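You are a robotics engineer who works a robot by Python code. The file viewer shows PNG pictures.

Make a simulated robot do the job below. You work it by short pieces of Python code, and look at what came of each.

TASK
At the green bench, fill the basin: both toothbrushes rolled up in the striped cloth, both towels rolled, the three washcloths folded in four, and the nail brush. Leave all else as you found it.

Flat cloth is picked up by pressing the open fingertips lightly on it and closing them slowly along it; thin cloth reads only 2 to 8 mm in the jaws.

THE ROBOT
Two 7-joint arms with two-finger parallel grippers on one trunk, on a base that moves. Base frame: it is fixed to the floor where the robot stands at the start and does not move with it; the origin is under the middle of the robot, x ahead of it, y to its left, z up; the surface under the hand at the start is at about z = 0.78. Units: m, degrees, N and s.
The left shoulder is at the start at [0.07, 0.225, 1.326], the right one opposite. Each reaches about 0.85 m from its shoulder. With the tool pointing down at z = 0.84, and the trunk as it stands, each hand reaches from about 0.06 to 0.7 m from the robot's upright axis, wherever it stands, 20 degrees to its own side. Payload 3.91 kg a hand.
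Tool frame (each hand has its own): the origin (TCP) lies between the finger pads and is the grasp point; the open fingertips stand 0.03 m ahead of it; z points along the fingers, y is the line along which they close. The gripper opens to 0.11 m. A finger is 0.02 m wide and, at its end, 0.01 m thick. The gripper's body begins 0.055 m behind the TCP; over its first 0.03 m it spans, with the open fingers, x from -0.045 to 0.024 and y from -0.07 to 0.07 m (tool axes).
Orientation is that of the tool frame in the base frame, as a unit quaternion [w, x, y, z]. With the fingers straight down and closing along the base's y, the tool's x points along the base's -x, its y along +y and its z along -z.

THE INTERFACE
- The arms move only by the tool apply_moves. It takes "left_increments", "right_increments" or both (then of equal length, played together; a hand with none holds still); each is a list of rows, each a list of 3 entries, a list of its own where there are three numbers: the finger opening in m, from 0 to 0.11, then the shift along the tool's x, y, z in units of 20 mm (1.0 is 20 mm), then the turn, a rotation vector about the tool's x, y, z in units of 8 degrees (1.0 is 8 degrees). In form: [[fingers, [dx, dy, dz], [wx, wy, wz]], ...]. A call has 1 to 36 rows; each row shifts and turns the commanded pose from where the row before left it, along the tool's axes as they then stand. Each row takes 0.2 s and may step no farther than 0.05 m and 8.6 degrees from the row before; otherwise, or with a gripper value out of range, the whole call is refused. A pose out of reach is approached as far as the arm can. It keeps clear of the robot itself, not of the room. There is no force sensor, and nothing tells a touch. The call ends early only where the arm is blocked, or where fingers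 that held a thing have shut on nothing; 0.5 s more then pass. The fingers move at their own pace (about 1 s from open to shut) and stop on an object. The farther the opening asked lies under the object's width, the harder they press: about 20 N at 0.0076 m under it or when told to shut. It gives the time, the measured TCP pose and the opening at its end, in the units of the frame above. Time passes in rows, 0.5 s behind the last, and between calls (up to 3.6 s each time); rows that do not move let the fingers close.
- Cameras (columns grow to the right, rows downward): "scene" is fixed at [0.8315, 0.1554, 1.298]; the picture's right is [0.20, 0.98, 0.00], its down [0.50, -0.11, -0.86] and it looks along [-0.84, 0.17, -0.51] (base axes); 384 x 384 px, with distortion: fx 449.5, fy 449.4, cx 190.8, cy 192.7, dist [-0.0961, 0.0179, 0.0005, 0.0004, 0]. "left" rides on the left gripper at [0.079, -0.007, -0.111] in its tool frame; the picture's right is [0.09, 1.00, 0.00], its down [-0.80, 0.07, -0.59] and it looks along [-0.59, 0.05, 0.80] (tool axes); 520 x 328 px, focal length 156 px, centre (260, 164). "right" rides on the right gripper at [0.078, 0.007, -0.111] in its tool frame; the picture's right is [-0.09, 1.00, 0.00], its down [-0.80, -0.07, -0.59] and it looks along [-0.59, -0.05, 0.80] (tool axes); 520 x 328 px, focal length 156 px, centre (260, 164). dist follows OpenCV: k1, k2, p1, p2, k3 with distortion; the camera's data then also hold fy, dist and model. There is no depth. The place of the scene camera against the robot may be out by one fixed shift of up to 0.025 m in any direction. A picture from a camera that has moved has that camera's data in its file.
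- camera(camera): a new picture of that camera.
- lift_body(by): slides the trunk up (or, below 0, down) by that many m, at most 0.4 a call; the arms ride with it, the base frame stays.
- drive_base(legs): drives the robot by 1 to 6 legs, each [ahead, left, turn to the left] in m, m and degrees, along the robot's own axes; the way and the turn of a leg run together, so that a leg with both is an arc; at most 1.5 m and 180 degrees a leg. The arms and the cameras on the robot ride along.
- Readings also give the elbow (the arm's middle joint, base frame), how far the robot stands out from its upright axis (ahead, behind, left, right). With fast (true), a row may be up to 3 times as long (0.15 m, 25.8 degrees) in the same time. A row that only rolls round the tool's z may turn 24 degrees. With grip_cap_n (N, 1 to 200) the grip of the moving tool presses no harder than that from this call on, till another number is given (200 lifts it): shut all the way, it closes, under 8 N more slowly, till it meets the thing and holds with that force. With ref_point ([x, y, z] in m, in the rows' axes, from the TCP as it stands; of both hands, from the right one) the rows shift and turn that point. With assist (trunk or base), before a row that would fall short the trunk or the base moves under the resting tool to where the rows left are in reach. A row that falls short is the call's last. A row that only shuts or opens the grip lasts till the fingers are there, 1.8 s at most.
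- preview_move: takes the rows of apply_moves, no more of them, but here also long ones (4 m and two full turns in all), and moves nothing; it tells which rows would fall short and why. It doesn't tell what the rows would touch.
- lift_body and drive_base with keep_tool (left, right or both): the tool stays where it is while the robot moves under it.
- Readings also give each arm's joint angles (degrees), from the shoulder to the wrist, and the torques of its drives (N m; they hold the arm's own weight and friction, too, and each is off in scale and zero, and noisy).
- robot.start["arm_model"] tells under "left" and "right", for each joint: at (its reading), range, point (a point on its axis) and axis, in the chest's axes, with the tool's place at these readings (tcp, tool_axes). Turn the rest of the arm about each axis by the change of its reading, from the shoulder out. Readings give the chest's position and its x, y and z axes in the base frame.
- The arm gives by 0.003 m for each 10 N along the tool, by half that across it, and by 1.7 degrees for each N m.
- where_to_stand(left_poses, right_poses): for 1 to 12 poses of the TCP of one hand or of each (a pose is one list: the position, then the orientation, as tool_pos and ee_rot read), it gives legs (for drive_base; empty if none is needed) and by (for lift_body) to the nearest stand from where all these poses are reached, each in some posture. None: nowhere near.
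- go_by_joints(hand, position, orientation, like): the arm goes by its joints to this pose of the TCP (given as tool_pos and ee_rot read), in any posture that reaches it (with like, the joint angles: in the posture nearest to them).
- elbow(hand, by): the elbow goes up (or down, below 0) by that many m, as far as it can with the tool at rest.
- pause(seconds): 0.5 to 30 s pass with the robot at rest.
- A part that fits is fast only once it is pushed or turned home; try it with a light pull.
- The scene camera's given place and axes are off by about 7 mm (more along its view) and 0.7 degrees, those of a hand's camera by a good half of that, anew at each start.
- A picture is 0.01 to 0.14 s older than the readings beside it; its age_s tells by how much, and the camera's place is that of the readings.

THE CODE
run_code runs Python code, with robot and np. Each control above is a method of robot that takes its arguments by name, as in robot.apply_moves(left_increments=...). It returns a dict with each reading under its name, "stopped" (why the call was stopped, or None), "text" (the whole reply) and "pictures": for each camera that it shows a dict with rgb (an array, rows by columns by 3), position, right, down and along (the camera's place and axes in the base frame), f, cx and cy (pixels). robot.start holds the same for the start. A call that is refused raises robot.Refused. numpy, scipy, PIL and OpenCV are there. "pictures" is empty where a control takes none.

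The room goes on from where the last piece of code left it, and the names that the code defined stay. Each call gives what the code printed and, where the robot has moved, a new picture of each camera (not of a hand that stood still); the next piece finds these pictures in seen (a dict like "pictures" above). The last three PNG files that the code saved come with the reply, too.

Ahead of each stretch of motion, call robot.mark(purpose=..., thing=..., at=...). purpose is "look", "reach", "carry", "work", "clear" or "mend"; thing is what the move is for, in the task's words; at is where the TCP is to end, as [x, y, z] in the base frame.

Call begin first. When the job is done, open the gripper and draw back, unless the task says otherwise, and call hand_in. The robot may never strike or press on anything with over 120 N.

Request:
begin()

```text
The code runs in /workdir/runs/start0.
time: 0.0
left_tool_pos: [0.2882, 0.4466, 0.9575]
left_ee_rot: [0.001, 0.001, 1.0, 0.0]
left_width: 0.1099
left_joint angles: [-57.6, 72.6, 43.6, 117.0, -80.3, -15.3, 102.0]
left_joint torques: [3.81, 6.76, 6.39, 1.88, -0.12, -0.01, 0.0]
left_elbow: [0.013, 0.515, 1.272]
right_tool_pos: [0.3683, 0.0726, 0.9623]
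right_ee_rot: [-0.001, 0.0, 1.0, 0.0]
right_width: 0.1099
right_joint angles: [9.1, -6.7, -46.4, 101.2, 5.5, -112.3, 41.6]
right_joint torques: [8.61, -7.7, 0.76, 8.3, 0.01, -0.02, 0.02]
right_elbow: [0.13, -0.176, 1.035]
trunk travel left (down, up): [-0.821, 0.119]
robot x, y, heading: [0.0006, -0.001, 0.1]
stands out: [0.42, 0.26, 0.59, 0.28]
chest position: [0.003, 0.0033, 1.3255]
chest axes: [[1.0, 0.0, -0.0022], [0.0, 1.0, -0.0025], [0.0022, 0.0025, 1.0]]
at 0 s; pictures: scene, right, left
```

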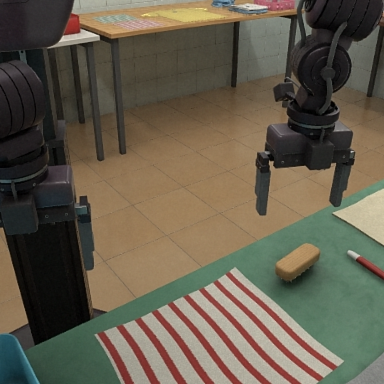

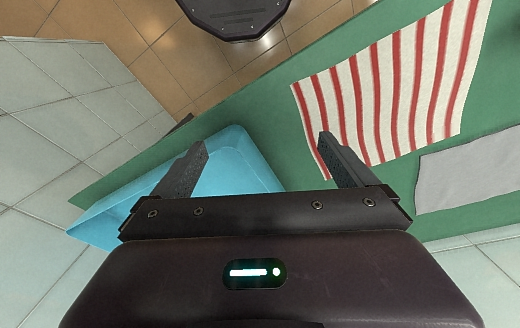

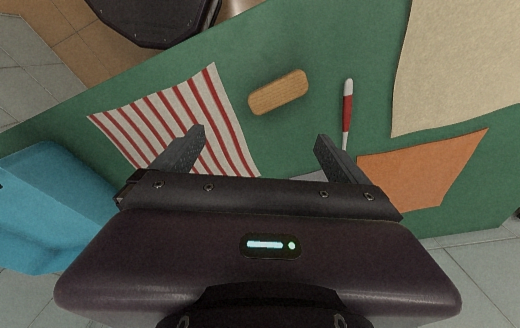

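```python
import os, json
from PIL import Image
print(os.getcwd(), os.listdir('.'))
s=robot.start
for k,v in s.items():
    if k=='pictures':
        for c,p in v.items():
            print(c,{kk:(vv if kk!='rgb' else vv.shape) for kk,vv in p.items()})
    else: print(k,v)
print([m for m in dir(robot) if not m.startswith('_')])
for c,p in s['pictures'].items():
    im=Image.fromarray(p['rgb']); im.resize((im.width*3,im.height*3),Image.LANCZOS).save(f'start_{c}.png')
```

```text
/workdir/runs/start0 ['now.json', '.link', '.new', '.mark', '.shown', 'printed.txt', 'pics']
stopped None
text time: 0.0
left_tool_pos: [0.2882, 0.4466, 0.9575]
left_ee_rot: [0.001, 0.001, 1.0, 0.0]
left_width: 0.1099
left_joint angles: [-57.6, 72.6, 43.6, 117.0, -80.3, -15.3, 102.0]
left_joint torques: [3.81, 6.76, 6.39, 1.88, -0.12, -0.01, 0.0]
left_elbow: [0.013, 0.515, 1.272]
right_tool_pos: [0.3683, 0.0726, 0.9623]
right_ee_rot: [-0.001, 0.0, 1.0, 0.0]
right_width: 0.1099
right_joint angles: [9.1, -6.7, -46.4, 101.2, 5.5, -112.3, 41.6]
right_joint torques: [8.61, -7.7, 0.76, 8.3, 0.01, -0.02, 0.02]
right_elbow: [0.13, -0.176, 1.035]
trunk travel left (down, up): [-0.821, 0.119]
robot x, y, heading: [0.0006, -0.001, 0.1]
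stands out: [0.42, 0.26, 0.59, 0.28]
chest position: [0.003, 0.0033, 1.3255]
chest axes: [[1.0, 0.0, -0.0022], [0.0, 1.0, -0.0025], [0.0022, 0.0025, 1.0]]
time 0.0
left_tool_pos [0.2882, 0.4466, 0.9575]
left_ee_rot [0.001, 0.001, 1.0, 0.0]
left_width 0.1099
left_joint angles [-57.6, 72.6, 43.6, 117.0, -80.3, -15.3, 102.0]
left_joint torques [3.81, 6.76, 6.39, 1.88, -0.12, -0.01, 0.0]
left_elbow [0.013, 0.515, 1.272]
right_tool_pos [0.3683, 0.0726, 0.9623]
right_ee_rot [-0.001, 0.0, 1.0, 0.0]
right_width 0.1099
right_joint angles [9.1, -6.7, -46.4, 101.2, 5.5, -112.3, 41.6]
right_joint torques [8.61, -7.7, 0.76, 8.3, 0.01, -0.02, 0.02]
right_elbow [0.13, -0.176, 1.035]
trunk travel left (down, up) [-0.821, 0.119]
robot x, y, heading [0.0006, -0.001, 0.1]
stands out [0.42, 0.26, 0.59, 0.28]
chest position [0.003, 0.0033, 1.3255]
chest axes [[1.0, 0.0, -0.0022], [0.0, 1.0, -0.0025], [0.0022, 0.0025, 1.0]]
scene {'position': array([0.8315, 0.1554, 1.298 ]), 'right': array([0.2041, 0.9789, 0.    ]), 'down': array([ 0.504 , -0.1051, -0.8573]), 'along': array([-0.8392,  0.175 , -0.5149]), 'f': 449.5, 'cx': 190.8, 'cy': 192.7, 'fy': 449.4, 'dist': array([-0.0961,  0.0179,  0.0005,  0.0004,  0.    ]), 'model': 'radial', 'age_s': 0.097, 'rgb': (384, 384, 3)}
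right {'position': array([0.2904, 0.0793, 1.0736]), 'right': array([0.0892, 0.996 , 0.002 ]), 'down': array([ 0.8016, -0.0729,  0.5934]), 'along': array([ 0.5911, -0.0513, -0.805 ]), 'f': 155.7, 'cx': 260.0, 'cy': 164.0, 'age_s': 0.095, 'rgb': (328, 520, 3)}
left {'position': array([0.208 , 0.4402, 1.0672]), 'right': array([-8.550e-02,  9.963e-01,  9.000e-04]), 'down': array([0.7997, 0.0682, 0.5965]), 'along': array([ 0.5942,  0.0517, -0.8026]), 'f': 155.7, 'cx': 260.0, 'cy': 164.0, 'age_s': 0.09, 'rgb': (328, 520, 3)}
arm_model {'left': {'at': [-57.65, 72.55, 43.57, 117.02, -80.33, -15.27, 102.02], 'range': [[-66.0, 170.0], [-23.0, 147.0], [-147.0, 147.0], [2.0, 144.0], [-84.0, 84.0], [-115.0, 115.0], [-172.0, 172.0]], 'point': [[0.067, 0.1517, 0.0007], [0.067, 0.2217, 0.0009], [0.0443, 0.3076, -0.0134], [0.01, 0.5122, -0.0519], [0.2865, 0.4601, -0.1019], [0.2828, 0.4411, -0.1743], [0.2831, 0.4413, -0.2293]], 'axis': [[0.0, -1.0, -0.0025], [0.537, 0.0021, -0.8436], [0.2529, -0.9544, 0.1586], [-0.2129, -0.2149, -0.9532], [-0.2035, -0.9444, 0.2583], [-0.9778, 0.2093, -0.0049], [-0.0059, -0.0041, 1.0]], 'slides': [False, False, False, False, False, False, False], 'tcp': [0.2839, 0.4419, -0.3643], 'tool_axes': [[-1.0, 0.0011, -0.0059], [0.0011, 1.0, 0.0042], [0.0059, 0.0041, -1.0]]}, 'right': {'at': [9.08, -6.68, -46.35, 101.23, 5.54, -112.29, 41.56], 'range': [[-66.0, 170.0], [-23.0, 147.0], [-147.0, 147.0], [2.0, 144.0], [-84.0, 84.0], [-115.0, 115.0], [-172.0, 172.0]], 'point': [[0.067, -0.1583, 0.0], [0.067, -0.2283, -0.0002], [0.0813, -0.2176, -0.0884], [0.1281, -0.1783, -0.2904], [0.3117, 0.021, -0.1998], [0.3635, 0.0669, -0.171], [0.3637, 0.0672, -0.226]], 'axis': [[0.0, -1.0, -0.0025], [-0.9871, 0.0004, -0.16], [0.1589, 0.1187, -0.9801], [0.7271, -0.6856, 0.0348], [0.2859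, 0.2563, -0.9233], [0.6634, -0.7482, -0.0022], [0.0023, 0.0051, -1.0]], 'slides': [False, False, False, False, False, False, False], 'tcp': [0.364, 0.0678, -0.361], 'tool_axes': [[-1.0, 0.0, -0.0023], [0.0, 1.0, 0.0051], [0.0023, 0.0051, -1.0]]}}
['Refused', 'start']
at 0 s; pictures: start_scene.png, start_right.png, start_left.png
```

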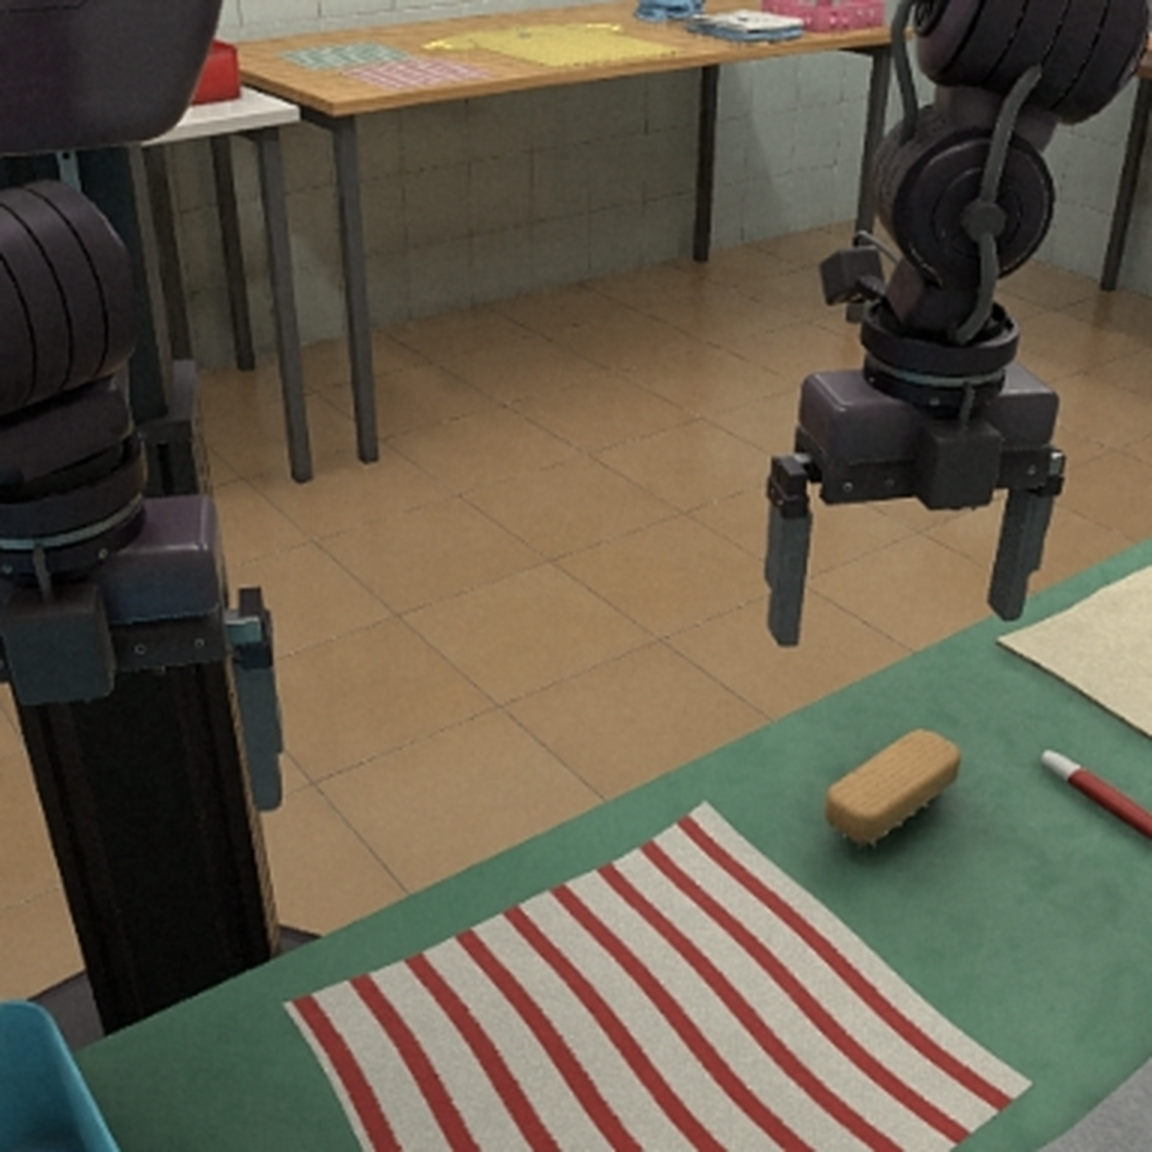

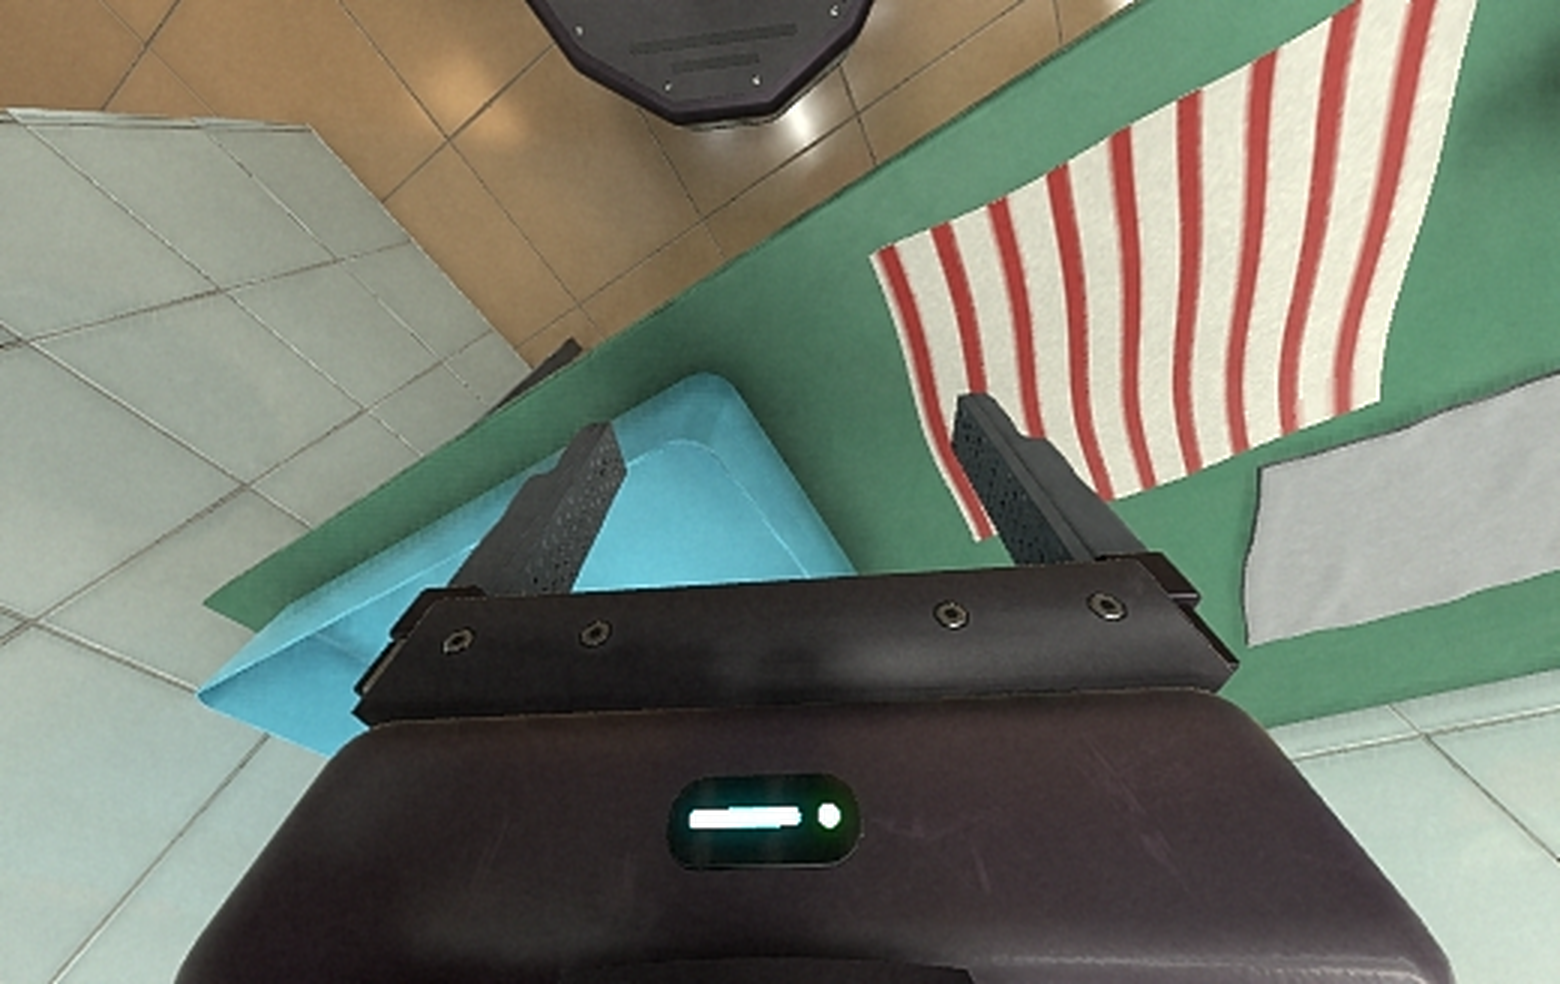

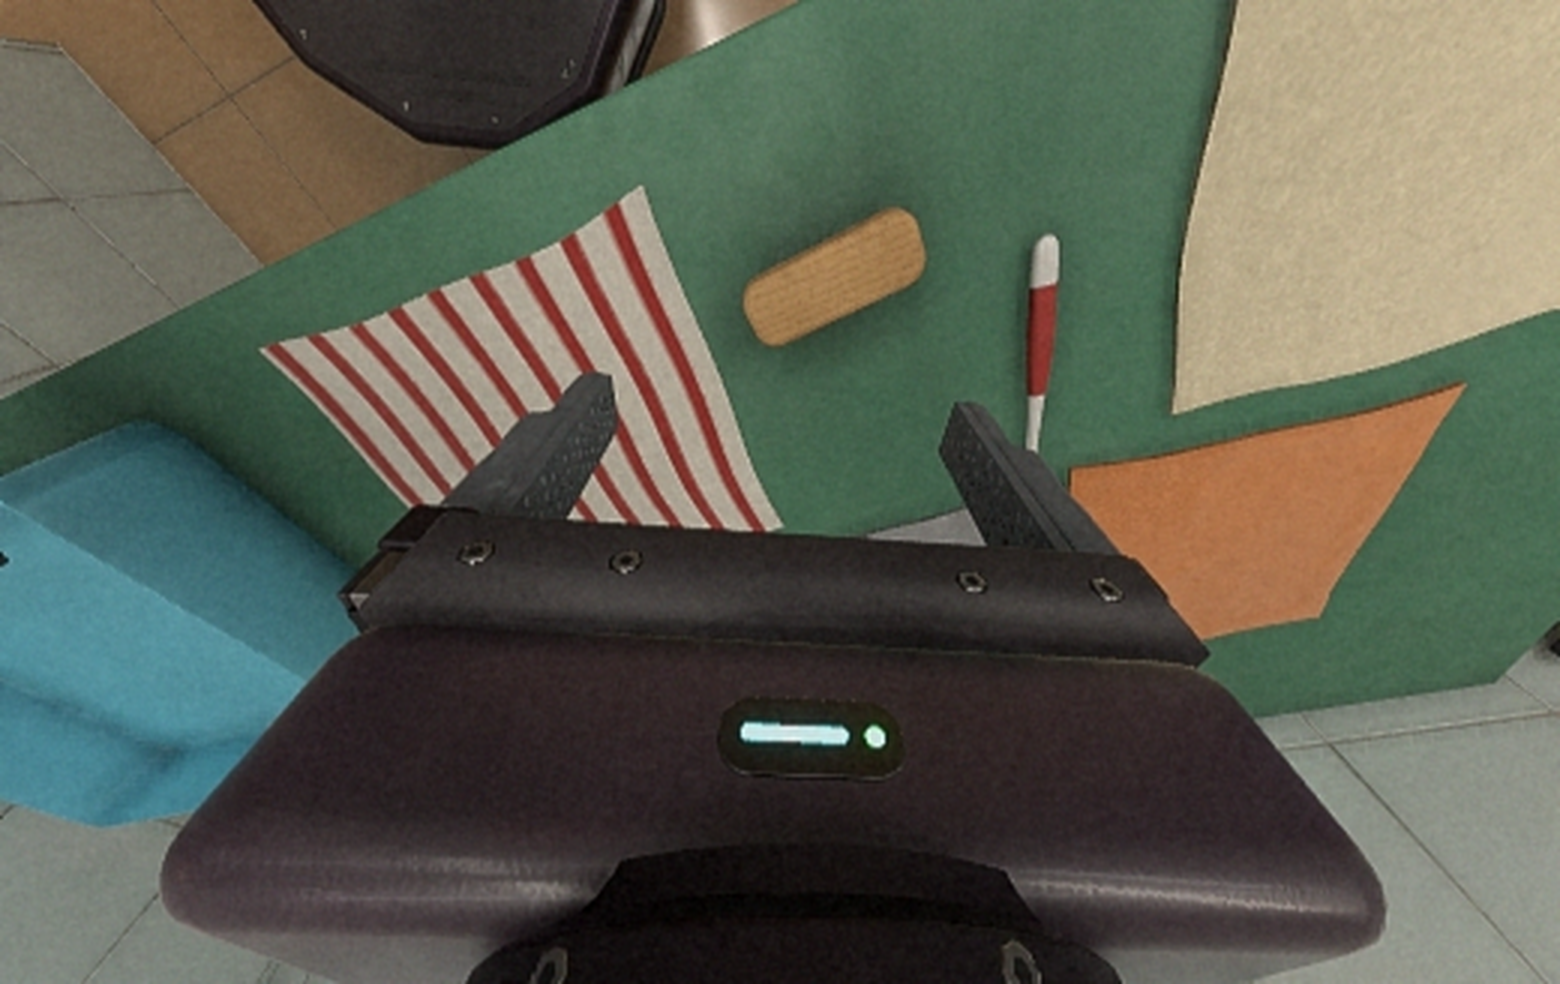

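```python
import cv2
from scipy.spatial.transform import Rotation as Rot, Slerp
ZT=0.78
def proj(p,P):
    P=np.asarray(P,float); d=P-p['position']
    x=d@p['right']; y=d@p['down']; z=d@p['along']
    z=np.where(z<1e-3,np.nan,z)
    x=x/z; y=y/z
    if 'dist' in p:
        k1,k2,p1,p2,k3=p['dist']; r2=x*x+y*y
        f=1+k1*r2+k2*r2*r2+k3*r2**3
        x,y=x*f+2*p1*x*y+p2*(r2+2*x*x), y*f+p1*(r2+2*y*y)+2*p2*x*y
    return np.stack([p['cx']+p['f']*x,p['cy']+p.get('fy',p['f'])*y],-1)
def ray(p,u,v):
    x=(u-p['cx'])/p['f']; y=(v-p['cy'])/p.get('fy',p['f'])
    if 'dist' in p:
        K=np.array([[p['f'],0,p['cx']],[0,p['fy'],p['cy']],[0,0,1]])
        x,y=cv2.undistortPoints(np.array([[[u,v]]],float),K,np.array(p['dist']))[0,0]
    d=x*p['right']+y*p['down']+p['along']; return d/np.linalg.norm(d)
def hit(p,u,v,z=None):
    z=ZT if z is None else z
    d=ray(p,u,v); t=(z-p['position'][2])/d[2]; return p['position']+t*d
def tri(obs):
    A=np.zeros((3,3));b=np.zeros(3)
    for p,u,v in obs:
        d=ray(p,u,v);M=np.eye(3)-np.outer(d,d);A+=M;b+=M@p['position']
    X=np.linalg.solve(A,b)
    return X,[np.round(proj(p,X)-[u,v],1) for p,u,v in obs]
S0=robot.start['pictures']
# striped corners
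print(tri([(S0['scene'],286/3,1003/3),(S0['right'],870/3,256/3),(S0['left'],261/3,349/3)]))
print(tri([(S0['scene'],706/3,802/3),(S0['left'],641/3,186/3)]))
print(tri([(S0['scene'],1031/3,1083/3),(S0['right'],1380/3,399/3),(S0['left'],782/3,526/3)]))
print(tri([(S0['scene'],998/3,640/3),(S0['left'],1240/3,0)]))
for c,pts in dict(right=[(204,603),(1136,0),(582,350),(1280,725),(1560,670)],left=[(0,402),(797,0),(1260,718),(1497,681),(1560,622)],scene=[(75,1050),(1152,541)]).items():
    for u,v in pts: print(c,u,v,hit(S0[c],u/3,v/3).round(3))
```

```text
(array([0.34497762, 0.11768594, 0.7708314 ]), [array([ 5.7, -2.7]), array([-5.9, -0.2]), array([1.5, 1.7])])
(array([0.23198775, 0.36462913, 0.76067418]), [array([0.7, 0.3]), array([-0.8, -0.5])])
(array([0.46462072, 0.46365613, 0.7733449 ]), [array([ 4.8, -6.8]), array([-9.4, -0.9]), array([-0.2,  1.3])])
(array([0.14463891, 0.60783072, 0.79585012]), [array([ 5.5, -2.7]), array([-11.3,  -1.8])])
right 204 603 [ 0.586 -0.492  0.78 ]
right 1136 0 [0.252 0.241 0.78 ]
right 582 350 [ 0.383 -0.055  0.78 ]
right 1280 725 [0.92  0.646 0.78 ]
right 1560 670 [0.824 0.887 0.78 ]
left 0 402 [ 0.39  -0.068  0.78 ]
left 797 0 [0.158 0.443 0.78 ]
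left 1260 718 [0.708 1.061 0.78 ]
left 1497 681 [0.611 1.265 0.78 ]
left 1560 622 [0.513 1.225 0.78 ]
scene 75 1050 [0.368 0.009 0.78 ]
scene 1152 541 [0.025 0.795 0.78 ]
at 0 s; pictures: none, as the robot has not moved
```

```python
TH=np.radians(24.5)
EU=np.array([np.cos(TH),np.sin(TH),0]);EV=np.array([-np.sin(TH),np.cos(TH),0]);EZ=np.array([0,0,1.])
def B(u,v,z=0.): return u*EU+v*EV+z*EZ
def toB(P): P=np.asarray(P); return np.stack([P@EU,P@EV,P@EZ],-1)
def ortho(p,ur=(0.25,1.15),vr=(-0.8,1.0),res=0.00125,z=None,grid=0.1,name=None):
    z=ZT if z is None else z
    us=np.arange(ur[1],ur[0],-res); vs=np.arange(vr[1],vr[0],-res)
    V,U=np.meshgrid(vs,us)
    P=U[...,None]*EU+V[...,None]*EV+z*EZ
    uv=np.nan_to_num(proj(p,P),nan=-10).astype(np.float32)
    im=cv2.remap(np.ascontiguousarray(p['rgb']),uv[...,0],uv[...,1],cv2.INTER_CUBIC)
    if 'dist' in p:
        d=P-p['position']; r=np.hypot(d@p['right'],d@p['down'])/(d@p['along']); im[(r>0.8)|(r<0)]=0
    if grid:
        ov=im.copy()
        for u in np.arange(np.ceil(ur[0]/grid)*grid,ur[1],grid):
            y=int(round((ur[1]-u)/res)); cv2.line(ov,(0,y),(im.shape[1],y),(255,255,0),1); 
        for v in np.arange(np.ceil(vr[0]/grid)*grid,vr[1],grid):
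            x=int(round((vr[1]-v)/res)); cv2.line(ov,(x,0),(x,im.shape[0]),(255,255,0),1); 
        im=cv2.addWeighted(im,0.7,ov,0.3,0)
        for u in np.arange(np.ceil(ur[0]/grid)*grid,ur[1],grid):
            y=int(round((ur[1]-u)/res)); cv2.putText(im,f'{u:.2f}',(2,y-2),0,0.45,(255,255,0),1)
        for v in np.arange(np.ceil(vr[0]/grid)*grid,vr[1],grid):
            x=int(round((vr[1]-v)/res)); cv2.putText(im,f'{v:.2f}',(x+2,12),0,0.45,(255,255,0),1)
    if name: Image.fromarray(im).save(name)
    return im
for c in S0: ortho(S0[c],name=f'o_{c}.png')
```

```text
at 0 s; pictures: o_scene.png, o_right.png, o_left.png
```

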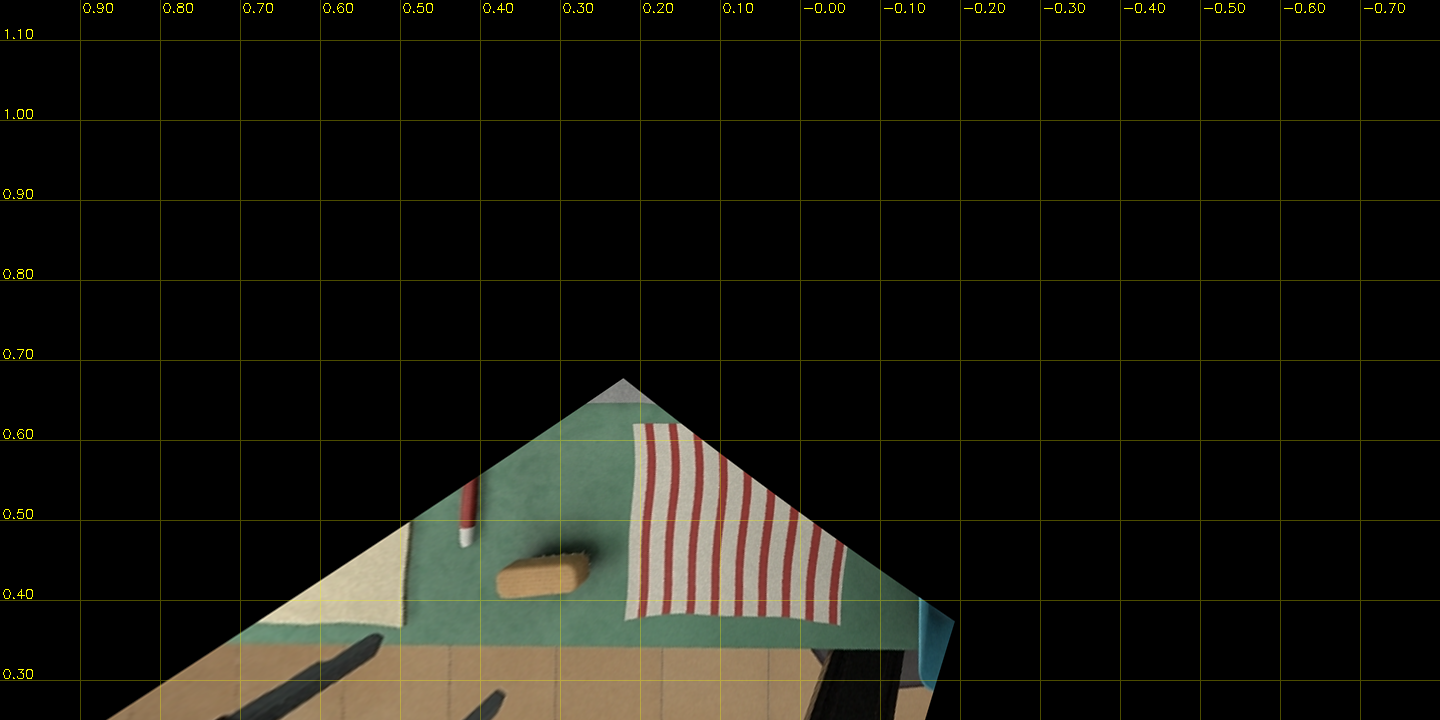

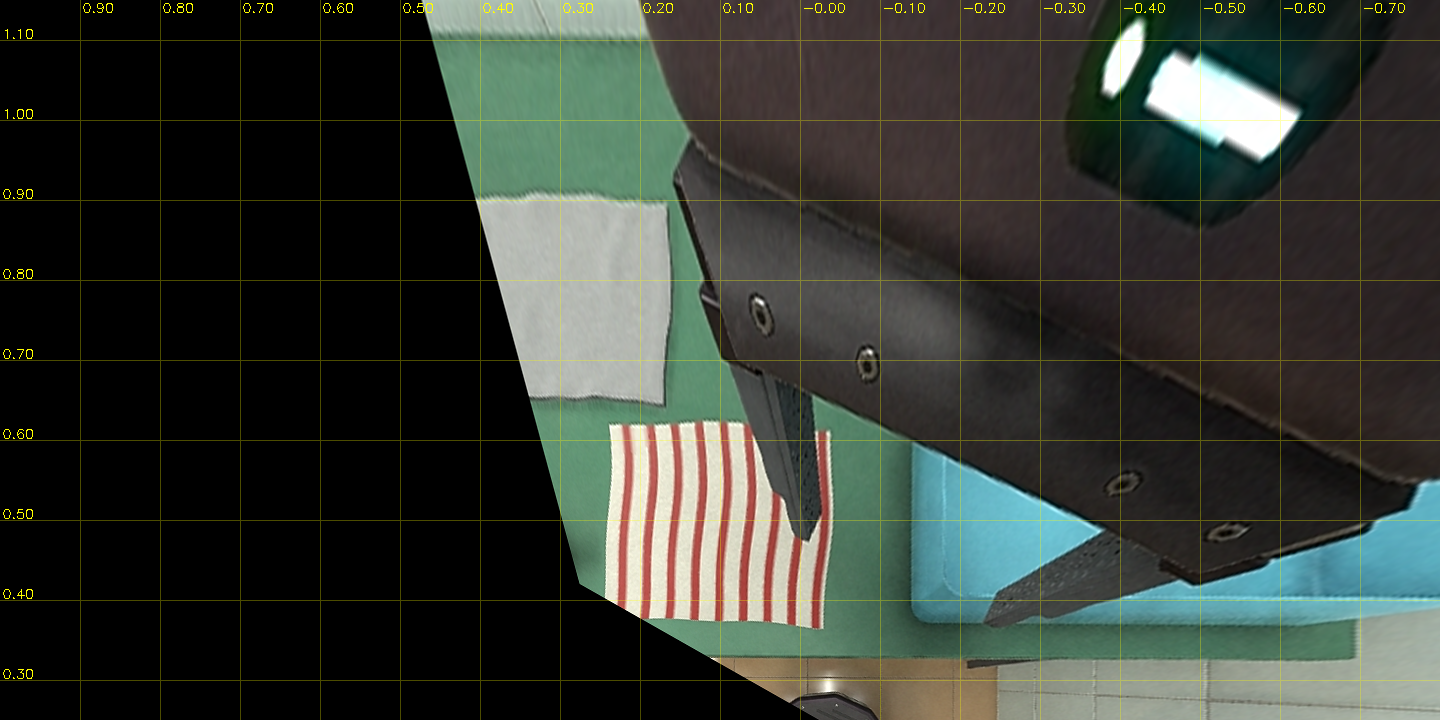

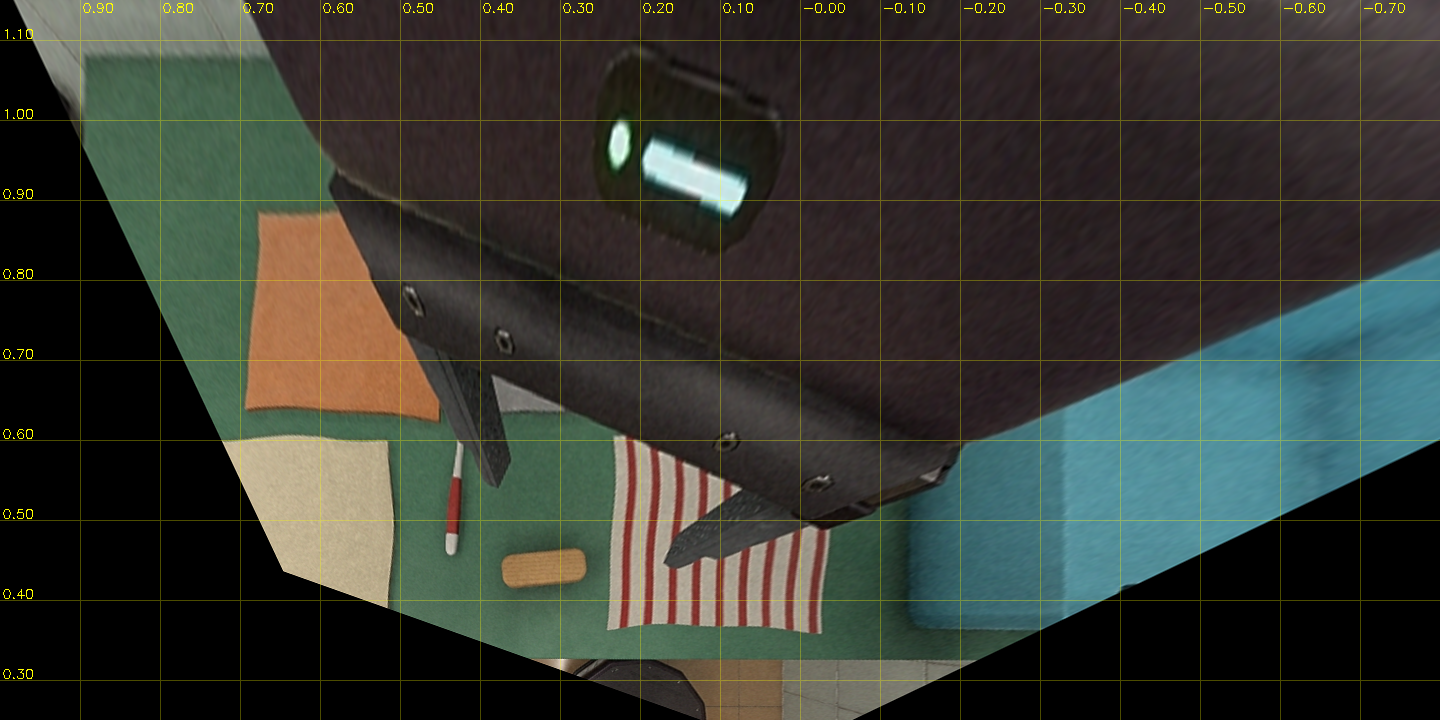

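```python
ST={'r':robot.start}
def q2R(q): return Rot.from_quat([q[1],q[2],q[3],q[0]])
def R2q(R): q=R.as_quat(); return [float(q[3]),float(q[0]),float(q[1]),float(q[2])]
def pose(h): r=ST['r']; return np.array(r[h+'_tool_pos']),q2R(r[h+'_ee_rot'])
RD=Rot.from_matrix(np.array([[-1,0,0],[0,1,0],[0,0,-1.]]))
def ori(yaw=0,pitch=0,roll=0):
    # yaw about z (bench-relative), pitch>0: fingers point forward (along yawed heading), roll>0: fingers point to the left
    return Rot.from_euler('z',TH+np.radians(yaw))*Rot.from_euler('y',-np.radians(pitch))*Rot.from_euler('x',np.radians(roll))*RD
GR={'left':0.11,'right':0.11}
CMD={'left':None,'right':None}
def rows_from(p0,R0,seq):
    rows=[];p,R=p0,R0
    for (p1,R1,g) in seq:
        d=R.inv().apply(p1-p)/0.02; w=np.degrees((R.inv()*R1).as_rotvec())/8
        rows.append([float(g),[float(x) for x in d],[float(x) for x in w]]); p,R=p1,R1
    return rows
def line(p0,R0,p1,R1,g0,g1=None,n=None,step=0.04,ang=7.5,ease=True):
    g1=g0 if g1 is None else g1
    d=np.linalg.norm(p1-p0); a=np.degrees((R0.inv()*R1).magnitude())
    if n is None: n=max(1,int(np.ceil(max(d/step,a/ang)*(1.3 if ease else 1))))
    sl=Slerp([0,1],Rot.concatenate([R0,R1])); out=[]
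    for i in range(1,n+1):
        t=i/n
        if ease: t=0.5*t+0.5*(3*t*t-2*t**3)
        out.append((p0+(p1-p0)*t,sl(min(t,1)),g0+(g1-g0)*t))
    return out
def status(r=None):
    r=r or ST['r']
    for h in ('left','right'):
        p=np.array(r[h+'_tool_pos']);R=q2R(r[h+'_ee_rot'])
        print(h,'uvz',toB(p).round(4),'z-axis',toB(R.apply([0,0,1])).round(2),'y-axis',toB(R.apply([0,1,0])).round(2),'w',r[h+'_width'],'j',r[h+'_joint angles'])
    x=r['robot x, y, heading']; print('t',r['time'],'base uv',toB([x[0],x[1],0])[:2].round(3),'head',round(x[2]-np.degrees(TH),1),'chest z',r['chest position'][2],'stopped',r['stopped'])
def play(left=None,right=None,use_cmd=False,preview=False,quiet=False,**kw):
    seqs={h:list(s) for h,s in (('left',left),('right',right)) if s}
    n=max(len(s) for s in seqs.values())
    for s in seqs.values(): s+= [s[-1]]*(n-len(s))
    st={h:(CMD[h] if use_cmd and CMD[h] is not None else pose(h)) for h in seqs}
    rows={h:rows_from(*st[h],seqs[h]) for h in seqs}
    if preview:
        r=robot.preview_move(**{h+'_increments':rows[h][:36] for h in rows}); print(r['text']); return r
    for i in range(0,n,36):
        r=robot.apply_moves(**{h+'_increments':rows[h][i:i+36] for h in rows},**kw); ST['r']=r
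        for h in seqs:
            e=seqs[h][min(i+35,n-1)]; CMD[h]=(e[0],e[1]); GR[h]=e[2]
        if r['stopped']:
            print('STOPPED',r['stopped'],'in chunk',i)
            for h in seqs: CMD[h]=None
            break
    if not quiet: status()
    return r
def L(x): return [float(a) for a in x]
robot.mark(purpose='look',thing='the things on the green bench',at=L(B(0.33,-0.2,1.15)))
r=robot.drive_base(legs=[[0,0,24.4]]); ST['r']=r; status()
l=line(*pose('left'),B(0.33,0.40,1.15),ori(0,18),0.11,n=10)
rr=line(*pose('right'),B(0.33,-0.15,1.15),ori(0,18),0.11,n=10)
play(l,rr,preview=True)
```

```text
left uvz [0.2898 0.4455 0.9577] z-axis [-0. -0. -1.] y-axis [ 0.  1. -0.] w 0.1099 j [-57.6, 72.6, 43.5, 116.9, -80.3, -15.2, 102.0]
right uvz [0.369  0.0714 0.9624] z-axis [-0.  0. -1.] y-axis [0. 1. 0.] w 0.1099 j [13.2, -3.9, -52.3, 100.5, 21.2, -113.1, 32.4]
t 2.6 base uv [0.    0.002] head 0.1 chest z 1.3256 stopped None
left hand would fall short: row 4, 5, 6, 7, 8, 9, 10 (row 4: joint 1, 5 at its end (1 is at the shoulder); short by 0.014 m and 1.0 degrees; another posture of the arm reaches the last pose; with assist the robot looks for a place from which the rows are in reach)
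right hand would fall short: row 2, 3, 4, 5, 6, 7, 8, 9, 10 (row 2: joint 6 at its end (1 is at the shoulder); short by 0.007 m and 0.0 degrees; the last pose is in reach with the trunk moved by -0.2 m; with assist the robot looks for a place from which the rows are in reach)
at 3 s; pictures: scene, right, left
```

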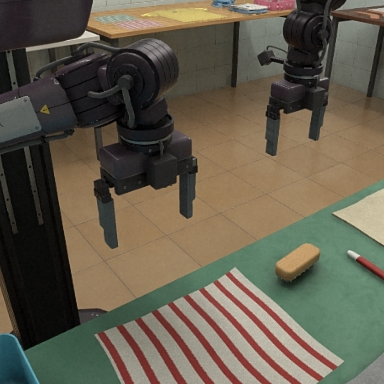

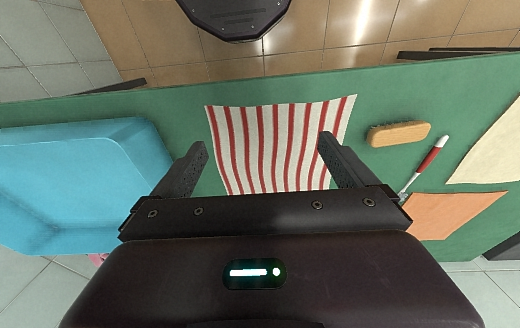

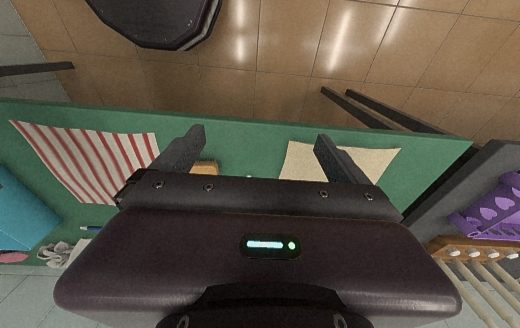

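```python
AM=robot.start['arm_model']
def fk(h,q,pts=False):
    m=AM[h]; R=np.eye(3); t=np.zeros(3); P=[];A=[]
    for i in range(7):
        a=np.array(m['axis'][i]); a/=np.linalg.norm(a); c=np.array(m['point'][i])
        P.append(R@c+t); A.append(R@a)
        Ri=Rot.from_rotvec(a*np.radians(q[i]-m['at'][i])).as_matrix()
        t=R@(c-Ri@c)+t; R=R@Ri
    p=R@np.array(m['tcp'])+t; Rt=R@np.array(m['tool_axes']).T
    return (p,Rt,np.array(P),np.array(A)) if pts else (p,Rt)
def chest(r=None):
    r=r or ST['r']; return np.array(r['chest position']),np.array(r['chest axes']).T
for h in ('left','right'):
    c,C=chest(); p,Rt=fk(h,ST['r'][h+'_joint angles']); print(h,c+C@p,ST['r'][h+'_tool_pos'])
    p,Rt,P,A=fk(h,np.zeros(7),True); print(P.round(3),A.round(2),p.round(3),Rt.round(2))
def big(p,name,k=3,box=None):
    im=Image.fromarray(p['rgb'])
    if box: im=im.crop(box)
    im.resize((im.width*k,im.height*k),Image.LANCZOS).save(name)
big(seen['left'],'l.png');big(seen['right'],'r.png')
P1={k:v for k,v in seen.items()}
```

```text
left [0.0778953  0.5228352  0.95946495] [0.079, 0.5256, 0.9577]
[[ 0.067  0.152  0.001]
 [ 0.067  0.222  0.001]
 [ 0.067  0.222 -0.089]
 [ 0.088  0.222 -0.299]
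 [ 0.068  0.223 -0.584]
 [ 0.068  0.223 -0.659]
 [ 0.069  0.223 -0.714]] [[ 0. -1. -0.]
 [ 1. -0.  0.]
 [-0. -0.  1.]
 [ 0. -1. -0.]
 [ 1. -0.  0.]
 [ 0. -1. -0.]
 [-0. -0.  1.]] [ 0.069  0.224 -0.849] [[-1. -0.  0.]
 [-0.  1.  0.]
 [-0.  0. -1.]]
right [0.3053694  0.21474758 0.96335775] [0.3062, 0.218, 0.9624]
[[ 0.067 -0.158  0.   ]
 [ 0.067 -0.228 -0.   ]
 [ 0.067 -0.228 -0.09 ]
 [ 0.088 -0.228 -0.3  ]
 [ 0.068 -0.227 -0.585]
 [ 0.069 -0.227 -0.66 ]
 [ 0.069 -0.227 -0.715]] [[ 0. -1. -0.]
 [-1.  0. -0.]
 [ 0.  0. -1.]
 [ 0. -1. -0.]
 [-1. -0. -0.]
 [ 0. -1. -0.]
 [ 0.  0. -1.]] [ 0.069 -0.226 -0.85 ] [[-1. -0.  0.]
 [-0.  1.  0.]
 [-0.  0. -1.]]
at 3 s; pictures: l.png, r.png
```

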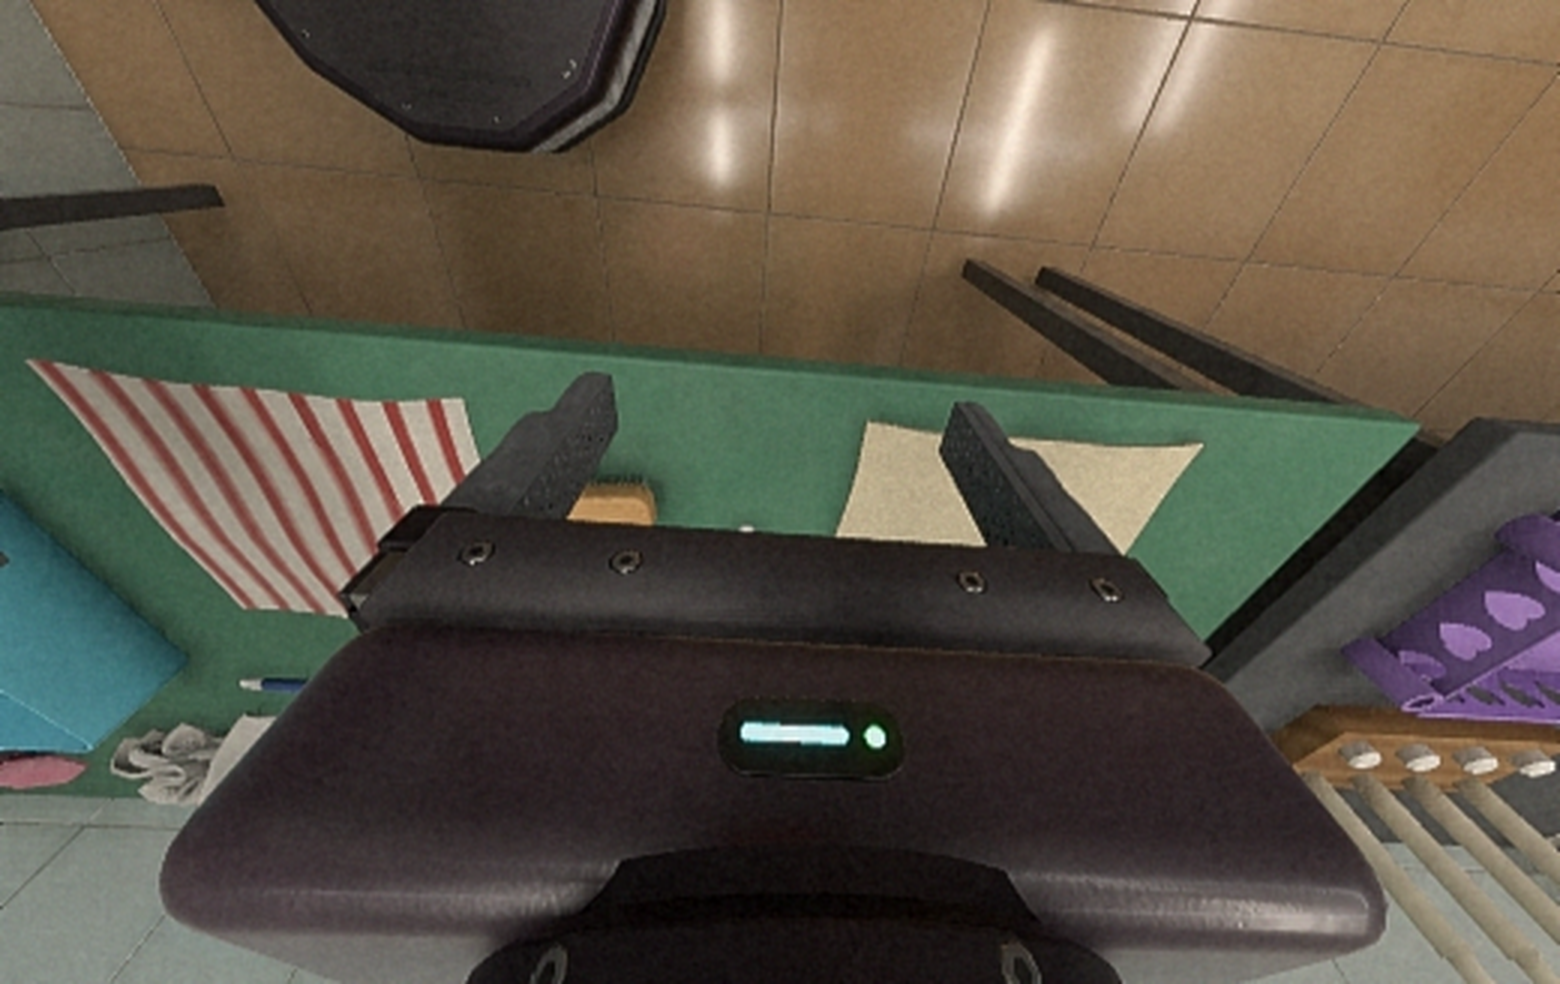

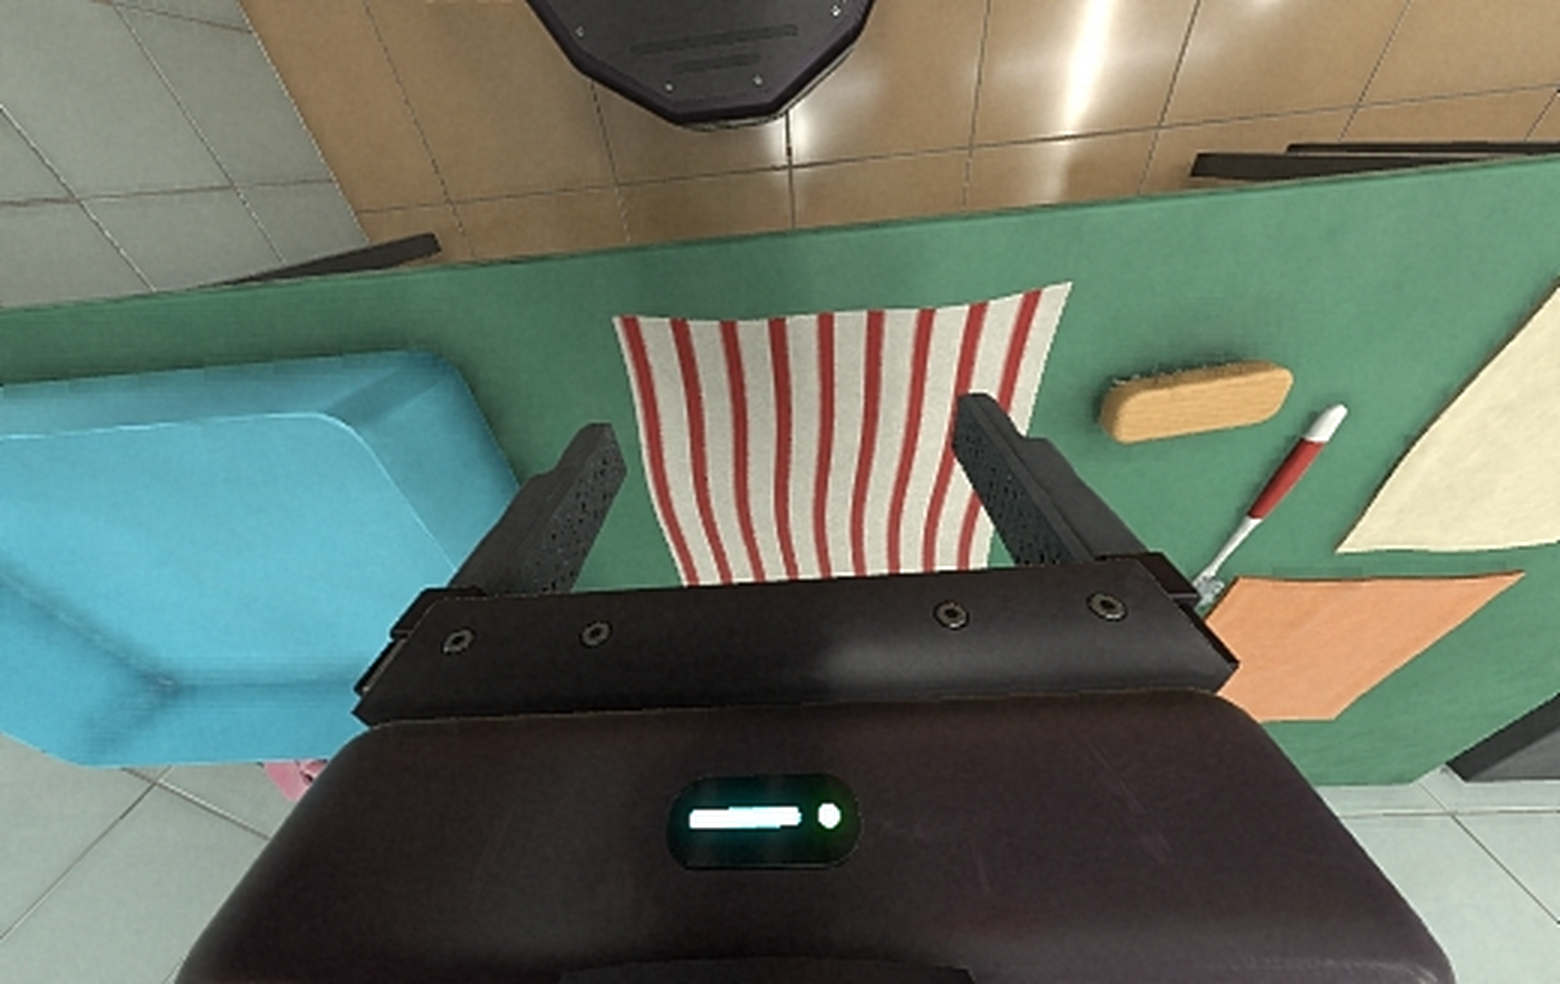

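```python
from scipy.optimize import least_squares
LIM=np.array(AM['left']['range'])
def ik(h,P,R,q0,ch=None,wq=0.0005,wm=0.02):
    c,C=ch or chest(); p=C.T@(P-c); Rm=C.T@R.as_matrix(); q0=np.clip(np.array(q0,float),LIM[:,0]+0.5,LIM[:,1]-0.5)
    mid=LIM.mean(1); hw=(LIM[:,1]-LIM[:,0])/2
    def f(q):
        pp,RR=fk(h,q)
        return np.r_[(pp-p)*10,Rot.from_matrix(Rm.T@RR).as_rotvec()*2,wq*np.radians(q-q0),wm*((q-mid)/hw)**4]
    s=least_squares(f,q0,bounds=(LIM[:,0],LIM[:,1]),x_scale=50,max_nfev=60)
    e=s.fun; return s.x,np.linalg.norm(e[:3])/10,np.degrees(np.linalg.norm(e[3:6])/2),np.min(np.minimum(s.x-LIM[:,0],LIM[:,1]-s.x))
for h,v in (('right',-0.1),('left',0.38)):
  for u,z,pt in ((0.45,1.1,20),(0.5,1.1,20),(0.5,1.15,25),(0.55,1.1,15)):
    q,e,a,m=ik(h,B(u,v,z),ori(0,pt),ST['r'][h+'_joint angles']); print(h,u,z,pt,q.round(0),round(e,4),round(a,1),round(m))
l=line(*pose('left'),B(0.5,0.38,1.12),ori(0,22),0.11,n=10)
rr=line(*pose('right'),B(0.5,-0.1,1.12),ori(0,22),0.11,n=10)
play(l,rr,preview=True);
```

```text
right 0.45 1.1 20 [  11.    4.  -24.  126.    0. -115.   24.] 0.0034 1.7 0
right 0.5 1.1 20 [  21.    4.  -25.  116.   10. -115.   16.] 0.0 0.0 0
right 0.5 1.15 25 [  22.    1.  -22.  120.    0. -115.   22.] 0.0041 2.0 0
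right 0.55 1.1 15 [  28.   -3.  -18.  102.    2. -115.   16.] 0.0003 0.1 0
left 0.45 1.1 20 [-12. 112.   4. 120. -55.   2. 128.] 0.0 0.0 24
left 0.5 1.1 20 [-30. 117.  19. 110. -52.   5. 128.] 0.0 0.0 30
left 0.5 1.15 25 [-18. 115.  15. 114. -55.   5. 128.] 0.0 0.0 29
left 0.55 1.1 15 [-44. 128.  29.  95. -52.  15. 128.] 0.0 0.0 19
right hand would fall short: row 4, 5, 7, 9, 10 (row 4: joint 6 at its end (1 is at the shoulder); short by 0.006 m and 0.0 degrees; another posture of the arm reaches the last pose; with assist the robot looks for a place from which the rows are in reach)
at 3 s; pictures: scene
```

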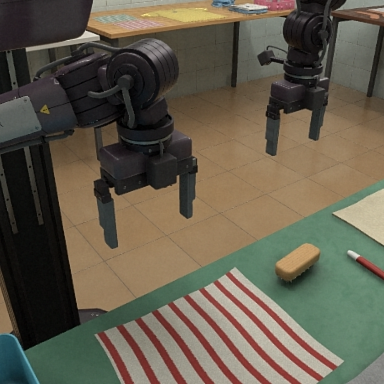

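```python
l=line(*pose('left'),B(0.5,0.42,1.07),ori(0,15),0.11,n=10)
p0,R0=pose('right')
rr=line(p0,R0,B(0.52,-0.05,1.1),ori(0,32),0.11,n=10)
r=play(l,rr,preview=True)
if 'short' not in r['text'].replace('no row would fall short','') or True:
    pass
```

```text
every row is in reach
at 3 s; pictures: scene
```

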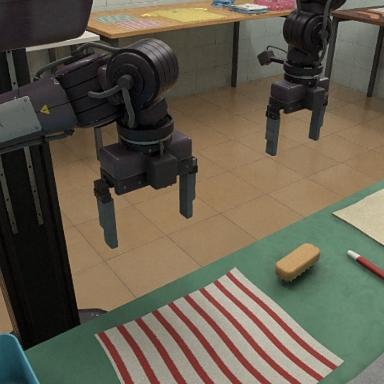

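```python
robot.mark(purpose='look',thing='the towels and toothbrushes on the green bench',at=L(B(0.52,-0.05,1.1)))
r=play(l,rr)
P2=r['pictures']
big(P2['left'],'l.png');big(P2['right'],'r.png'); ortho(P2['right'],name='o.png')
```

```text
left uvz [0.4986 0.4182 1.0711] z-axis [ 0.26  0.   -0.97] y-axis [0. 1. 0.] w 0.1099 j [-45.9, 108.7, 36.7, 102.1, -63.1, 3.4, 117.4]
right uvz [ 0.5186 -0.0507  1.1009] z-axis [ 0.53 -0.   -0.85] y-axis [-0.  1. -0.] w 0.1099 j [25.2, 10.7, -39.6, 115.1, 16.2, -103.4, 24.7]
t 5.7 base uv [0.    0.002] head 0.1 chest z 1.3253 stopped None
Traceback (most recent call last):
  File "code8", line 5, in <module>
    big(P2['left'],'l.png');big(P2['right'],'r.png'); ortho(P2['right'],name='o.png')
        ~~^^^^^^^^
KeyError: 'left'
at 6 s; pictures: scene, right, left
```

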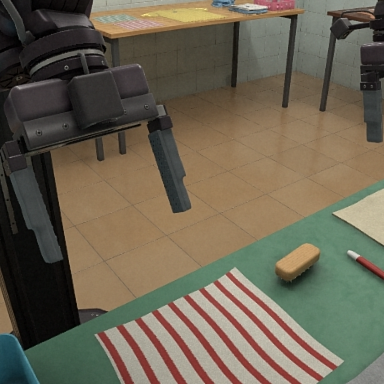

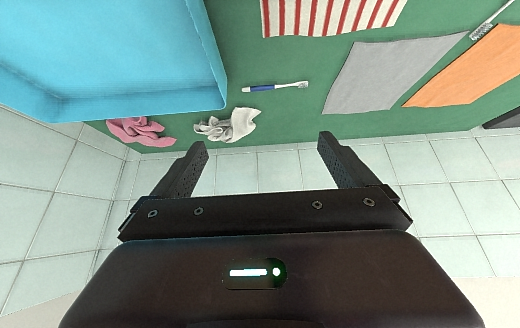

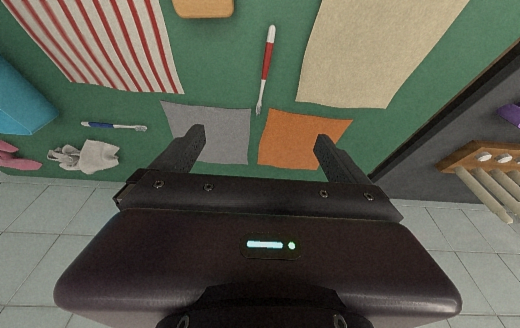

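```python
P2={k:v for k,v in seen.items()}
big(P2['right'],'r.png',k=6,box=(70,60,330,170)); ortho(P2['right'],name='o.png');ortho(P2['left'],name='ol.png')
```

```text
at 6 s; pictures: r.png, o.png, ol.png
```

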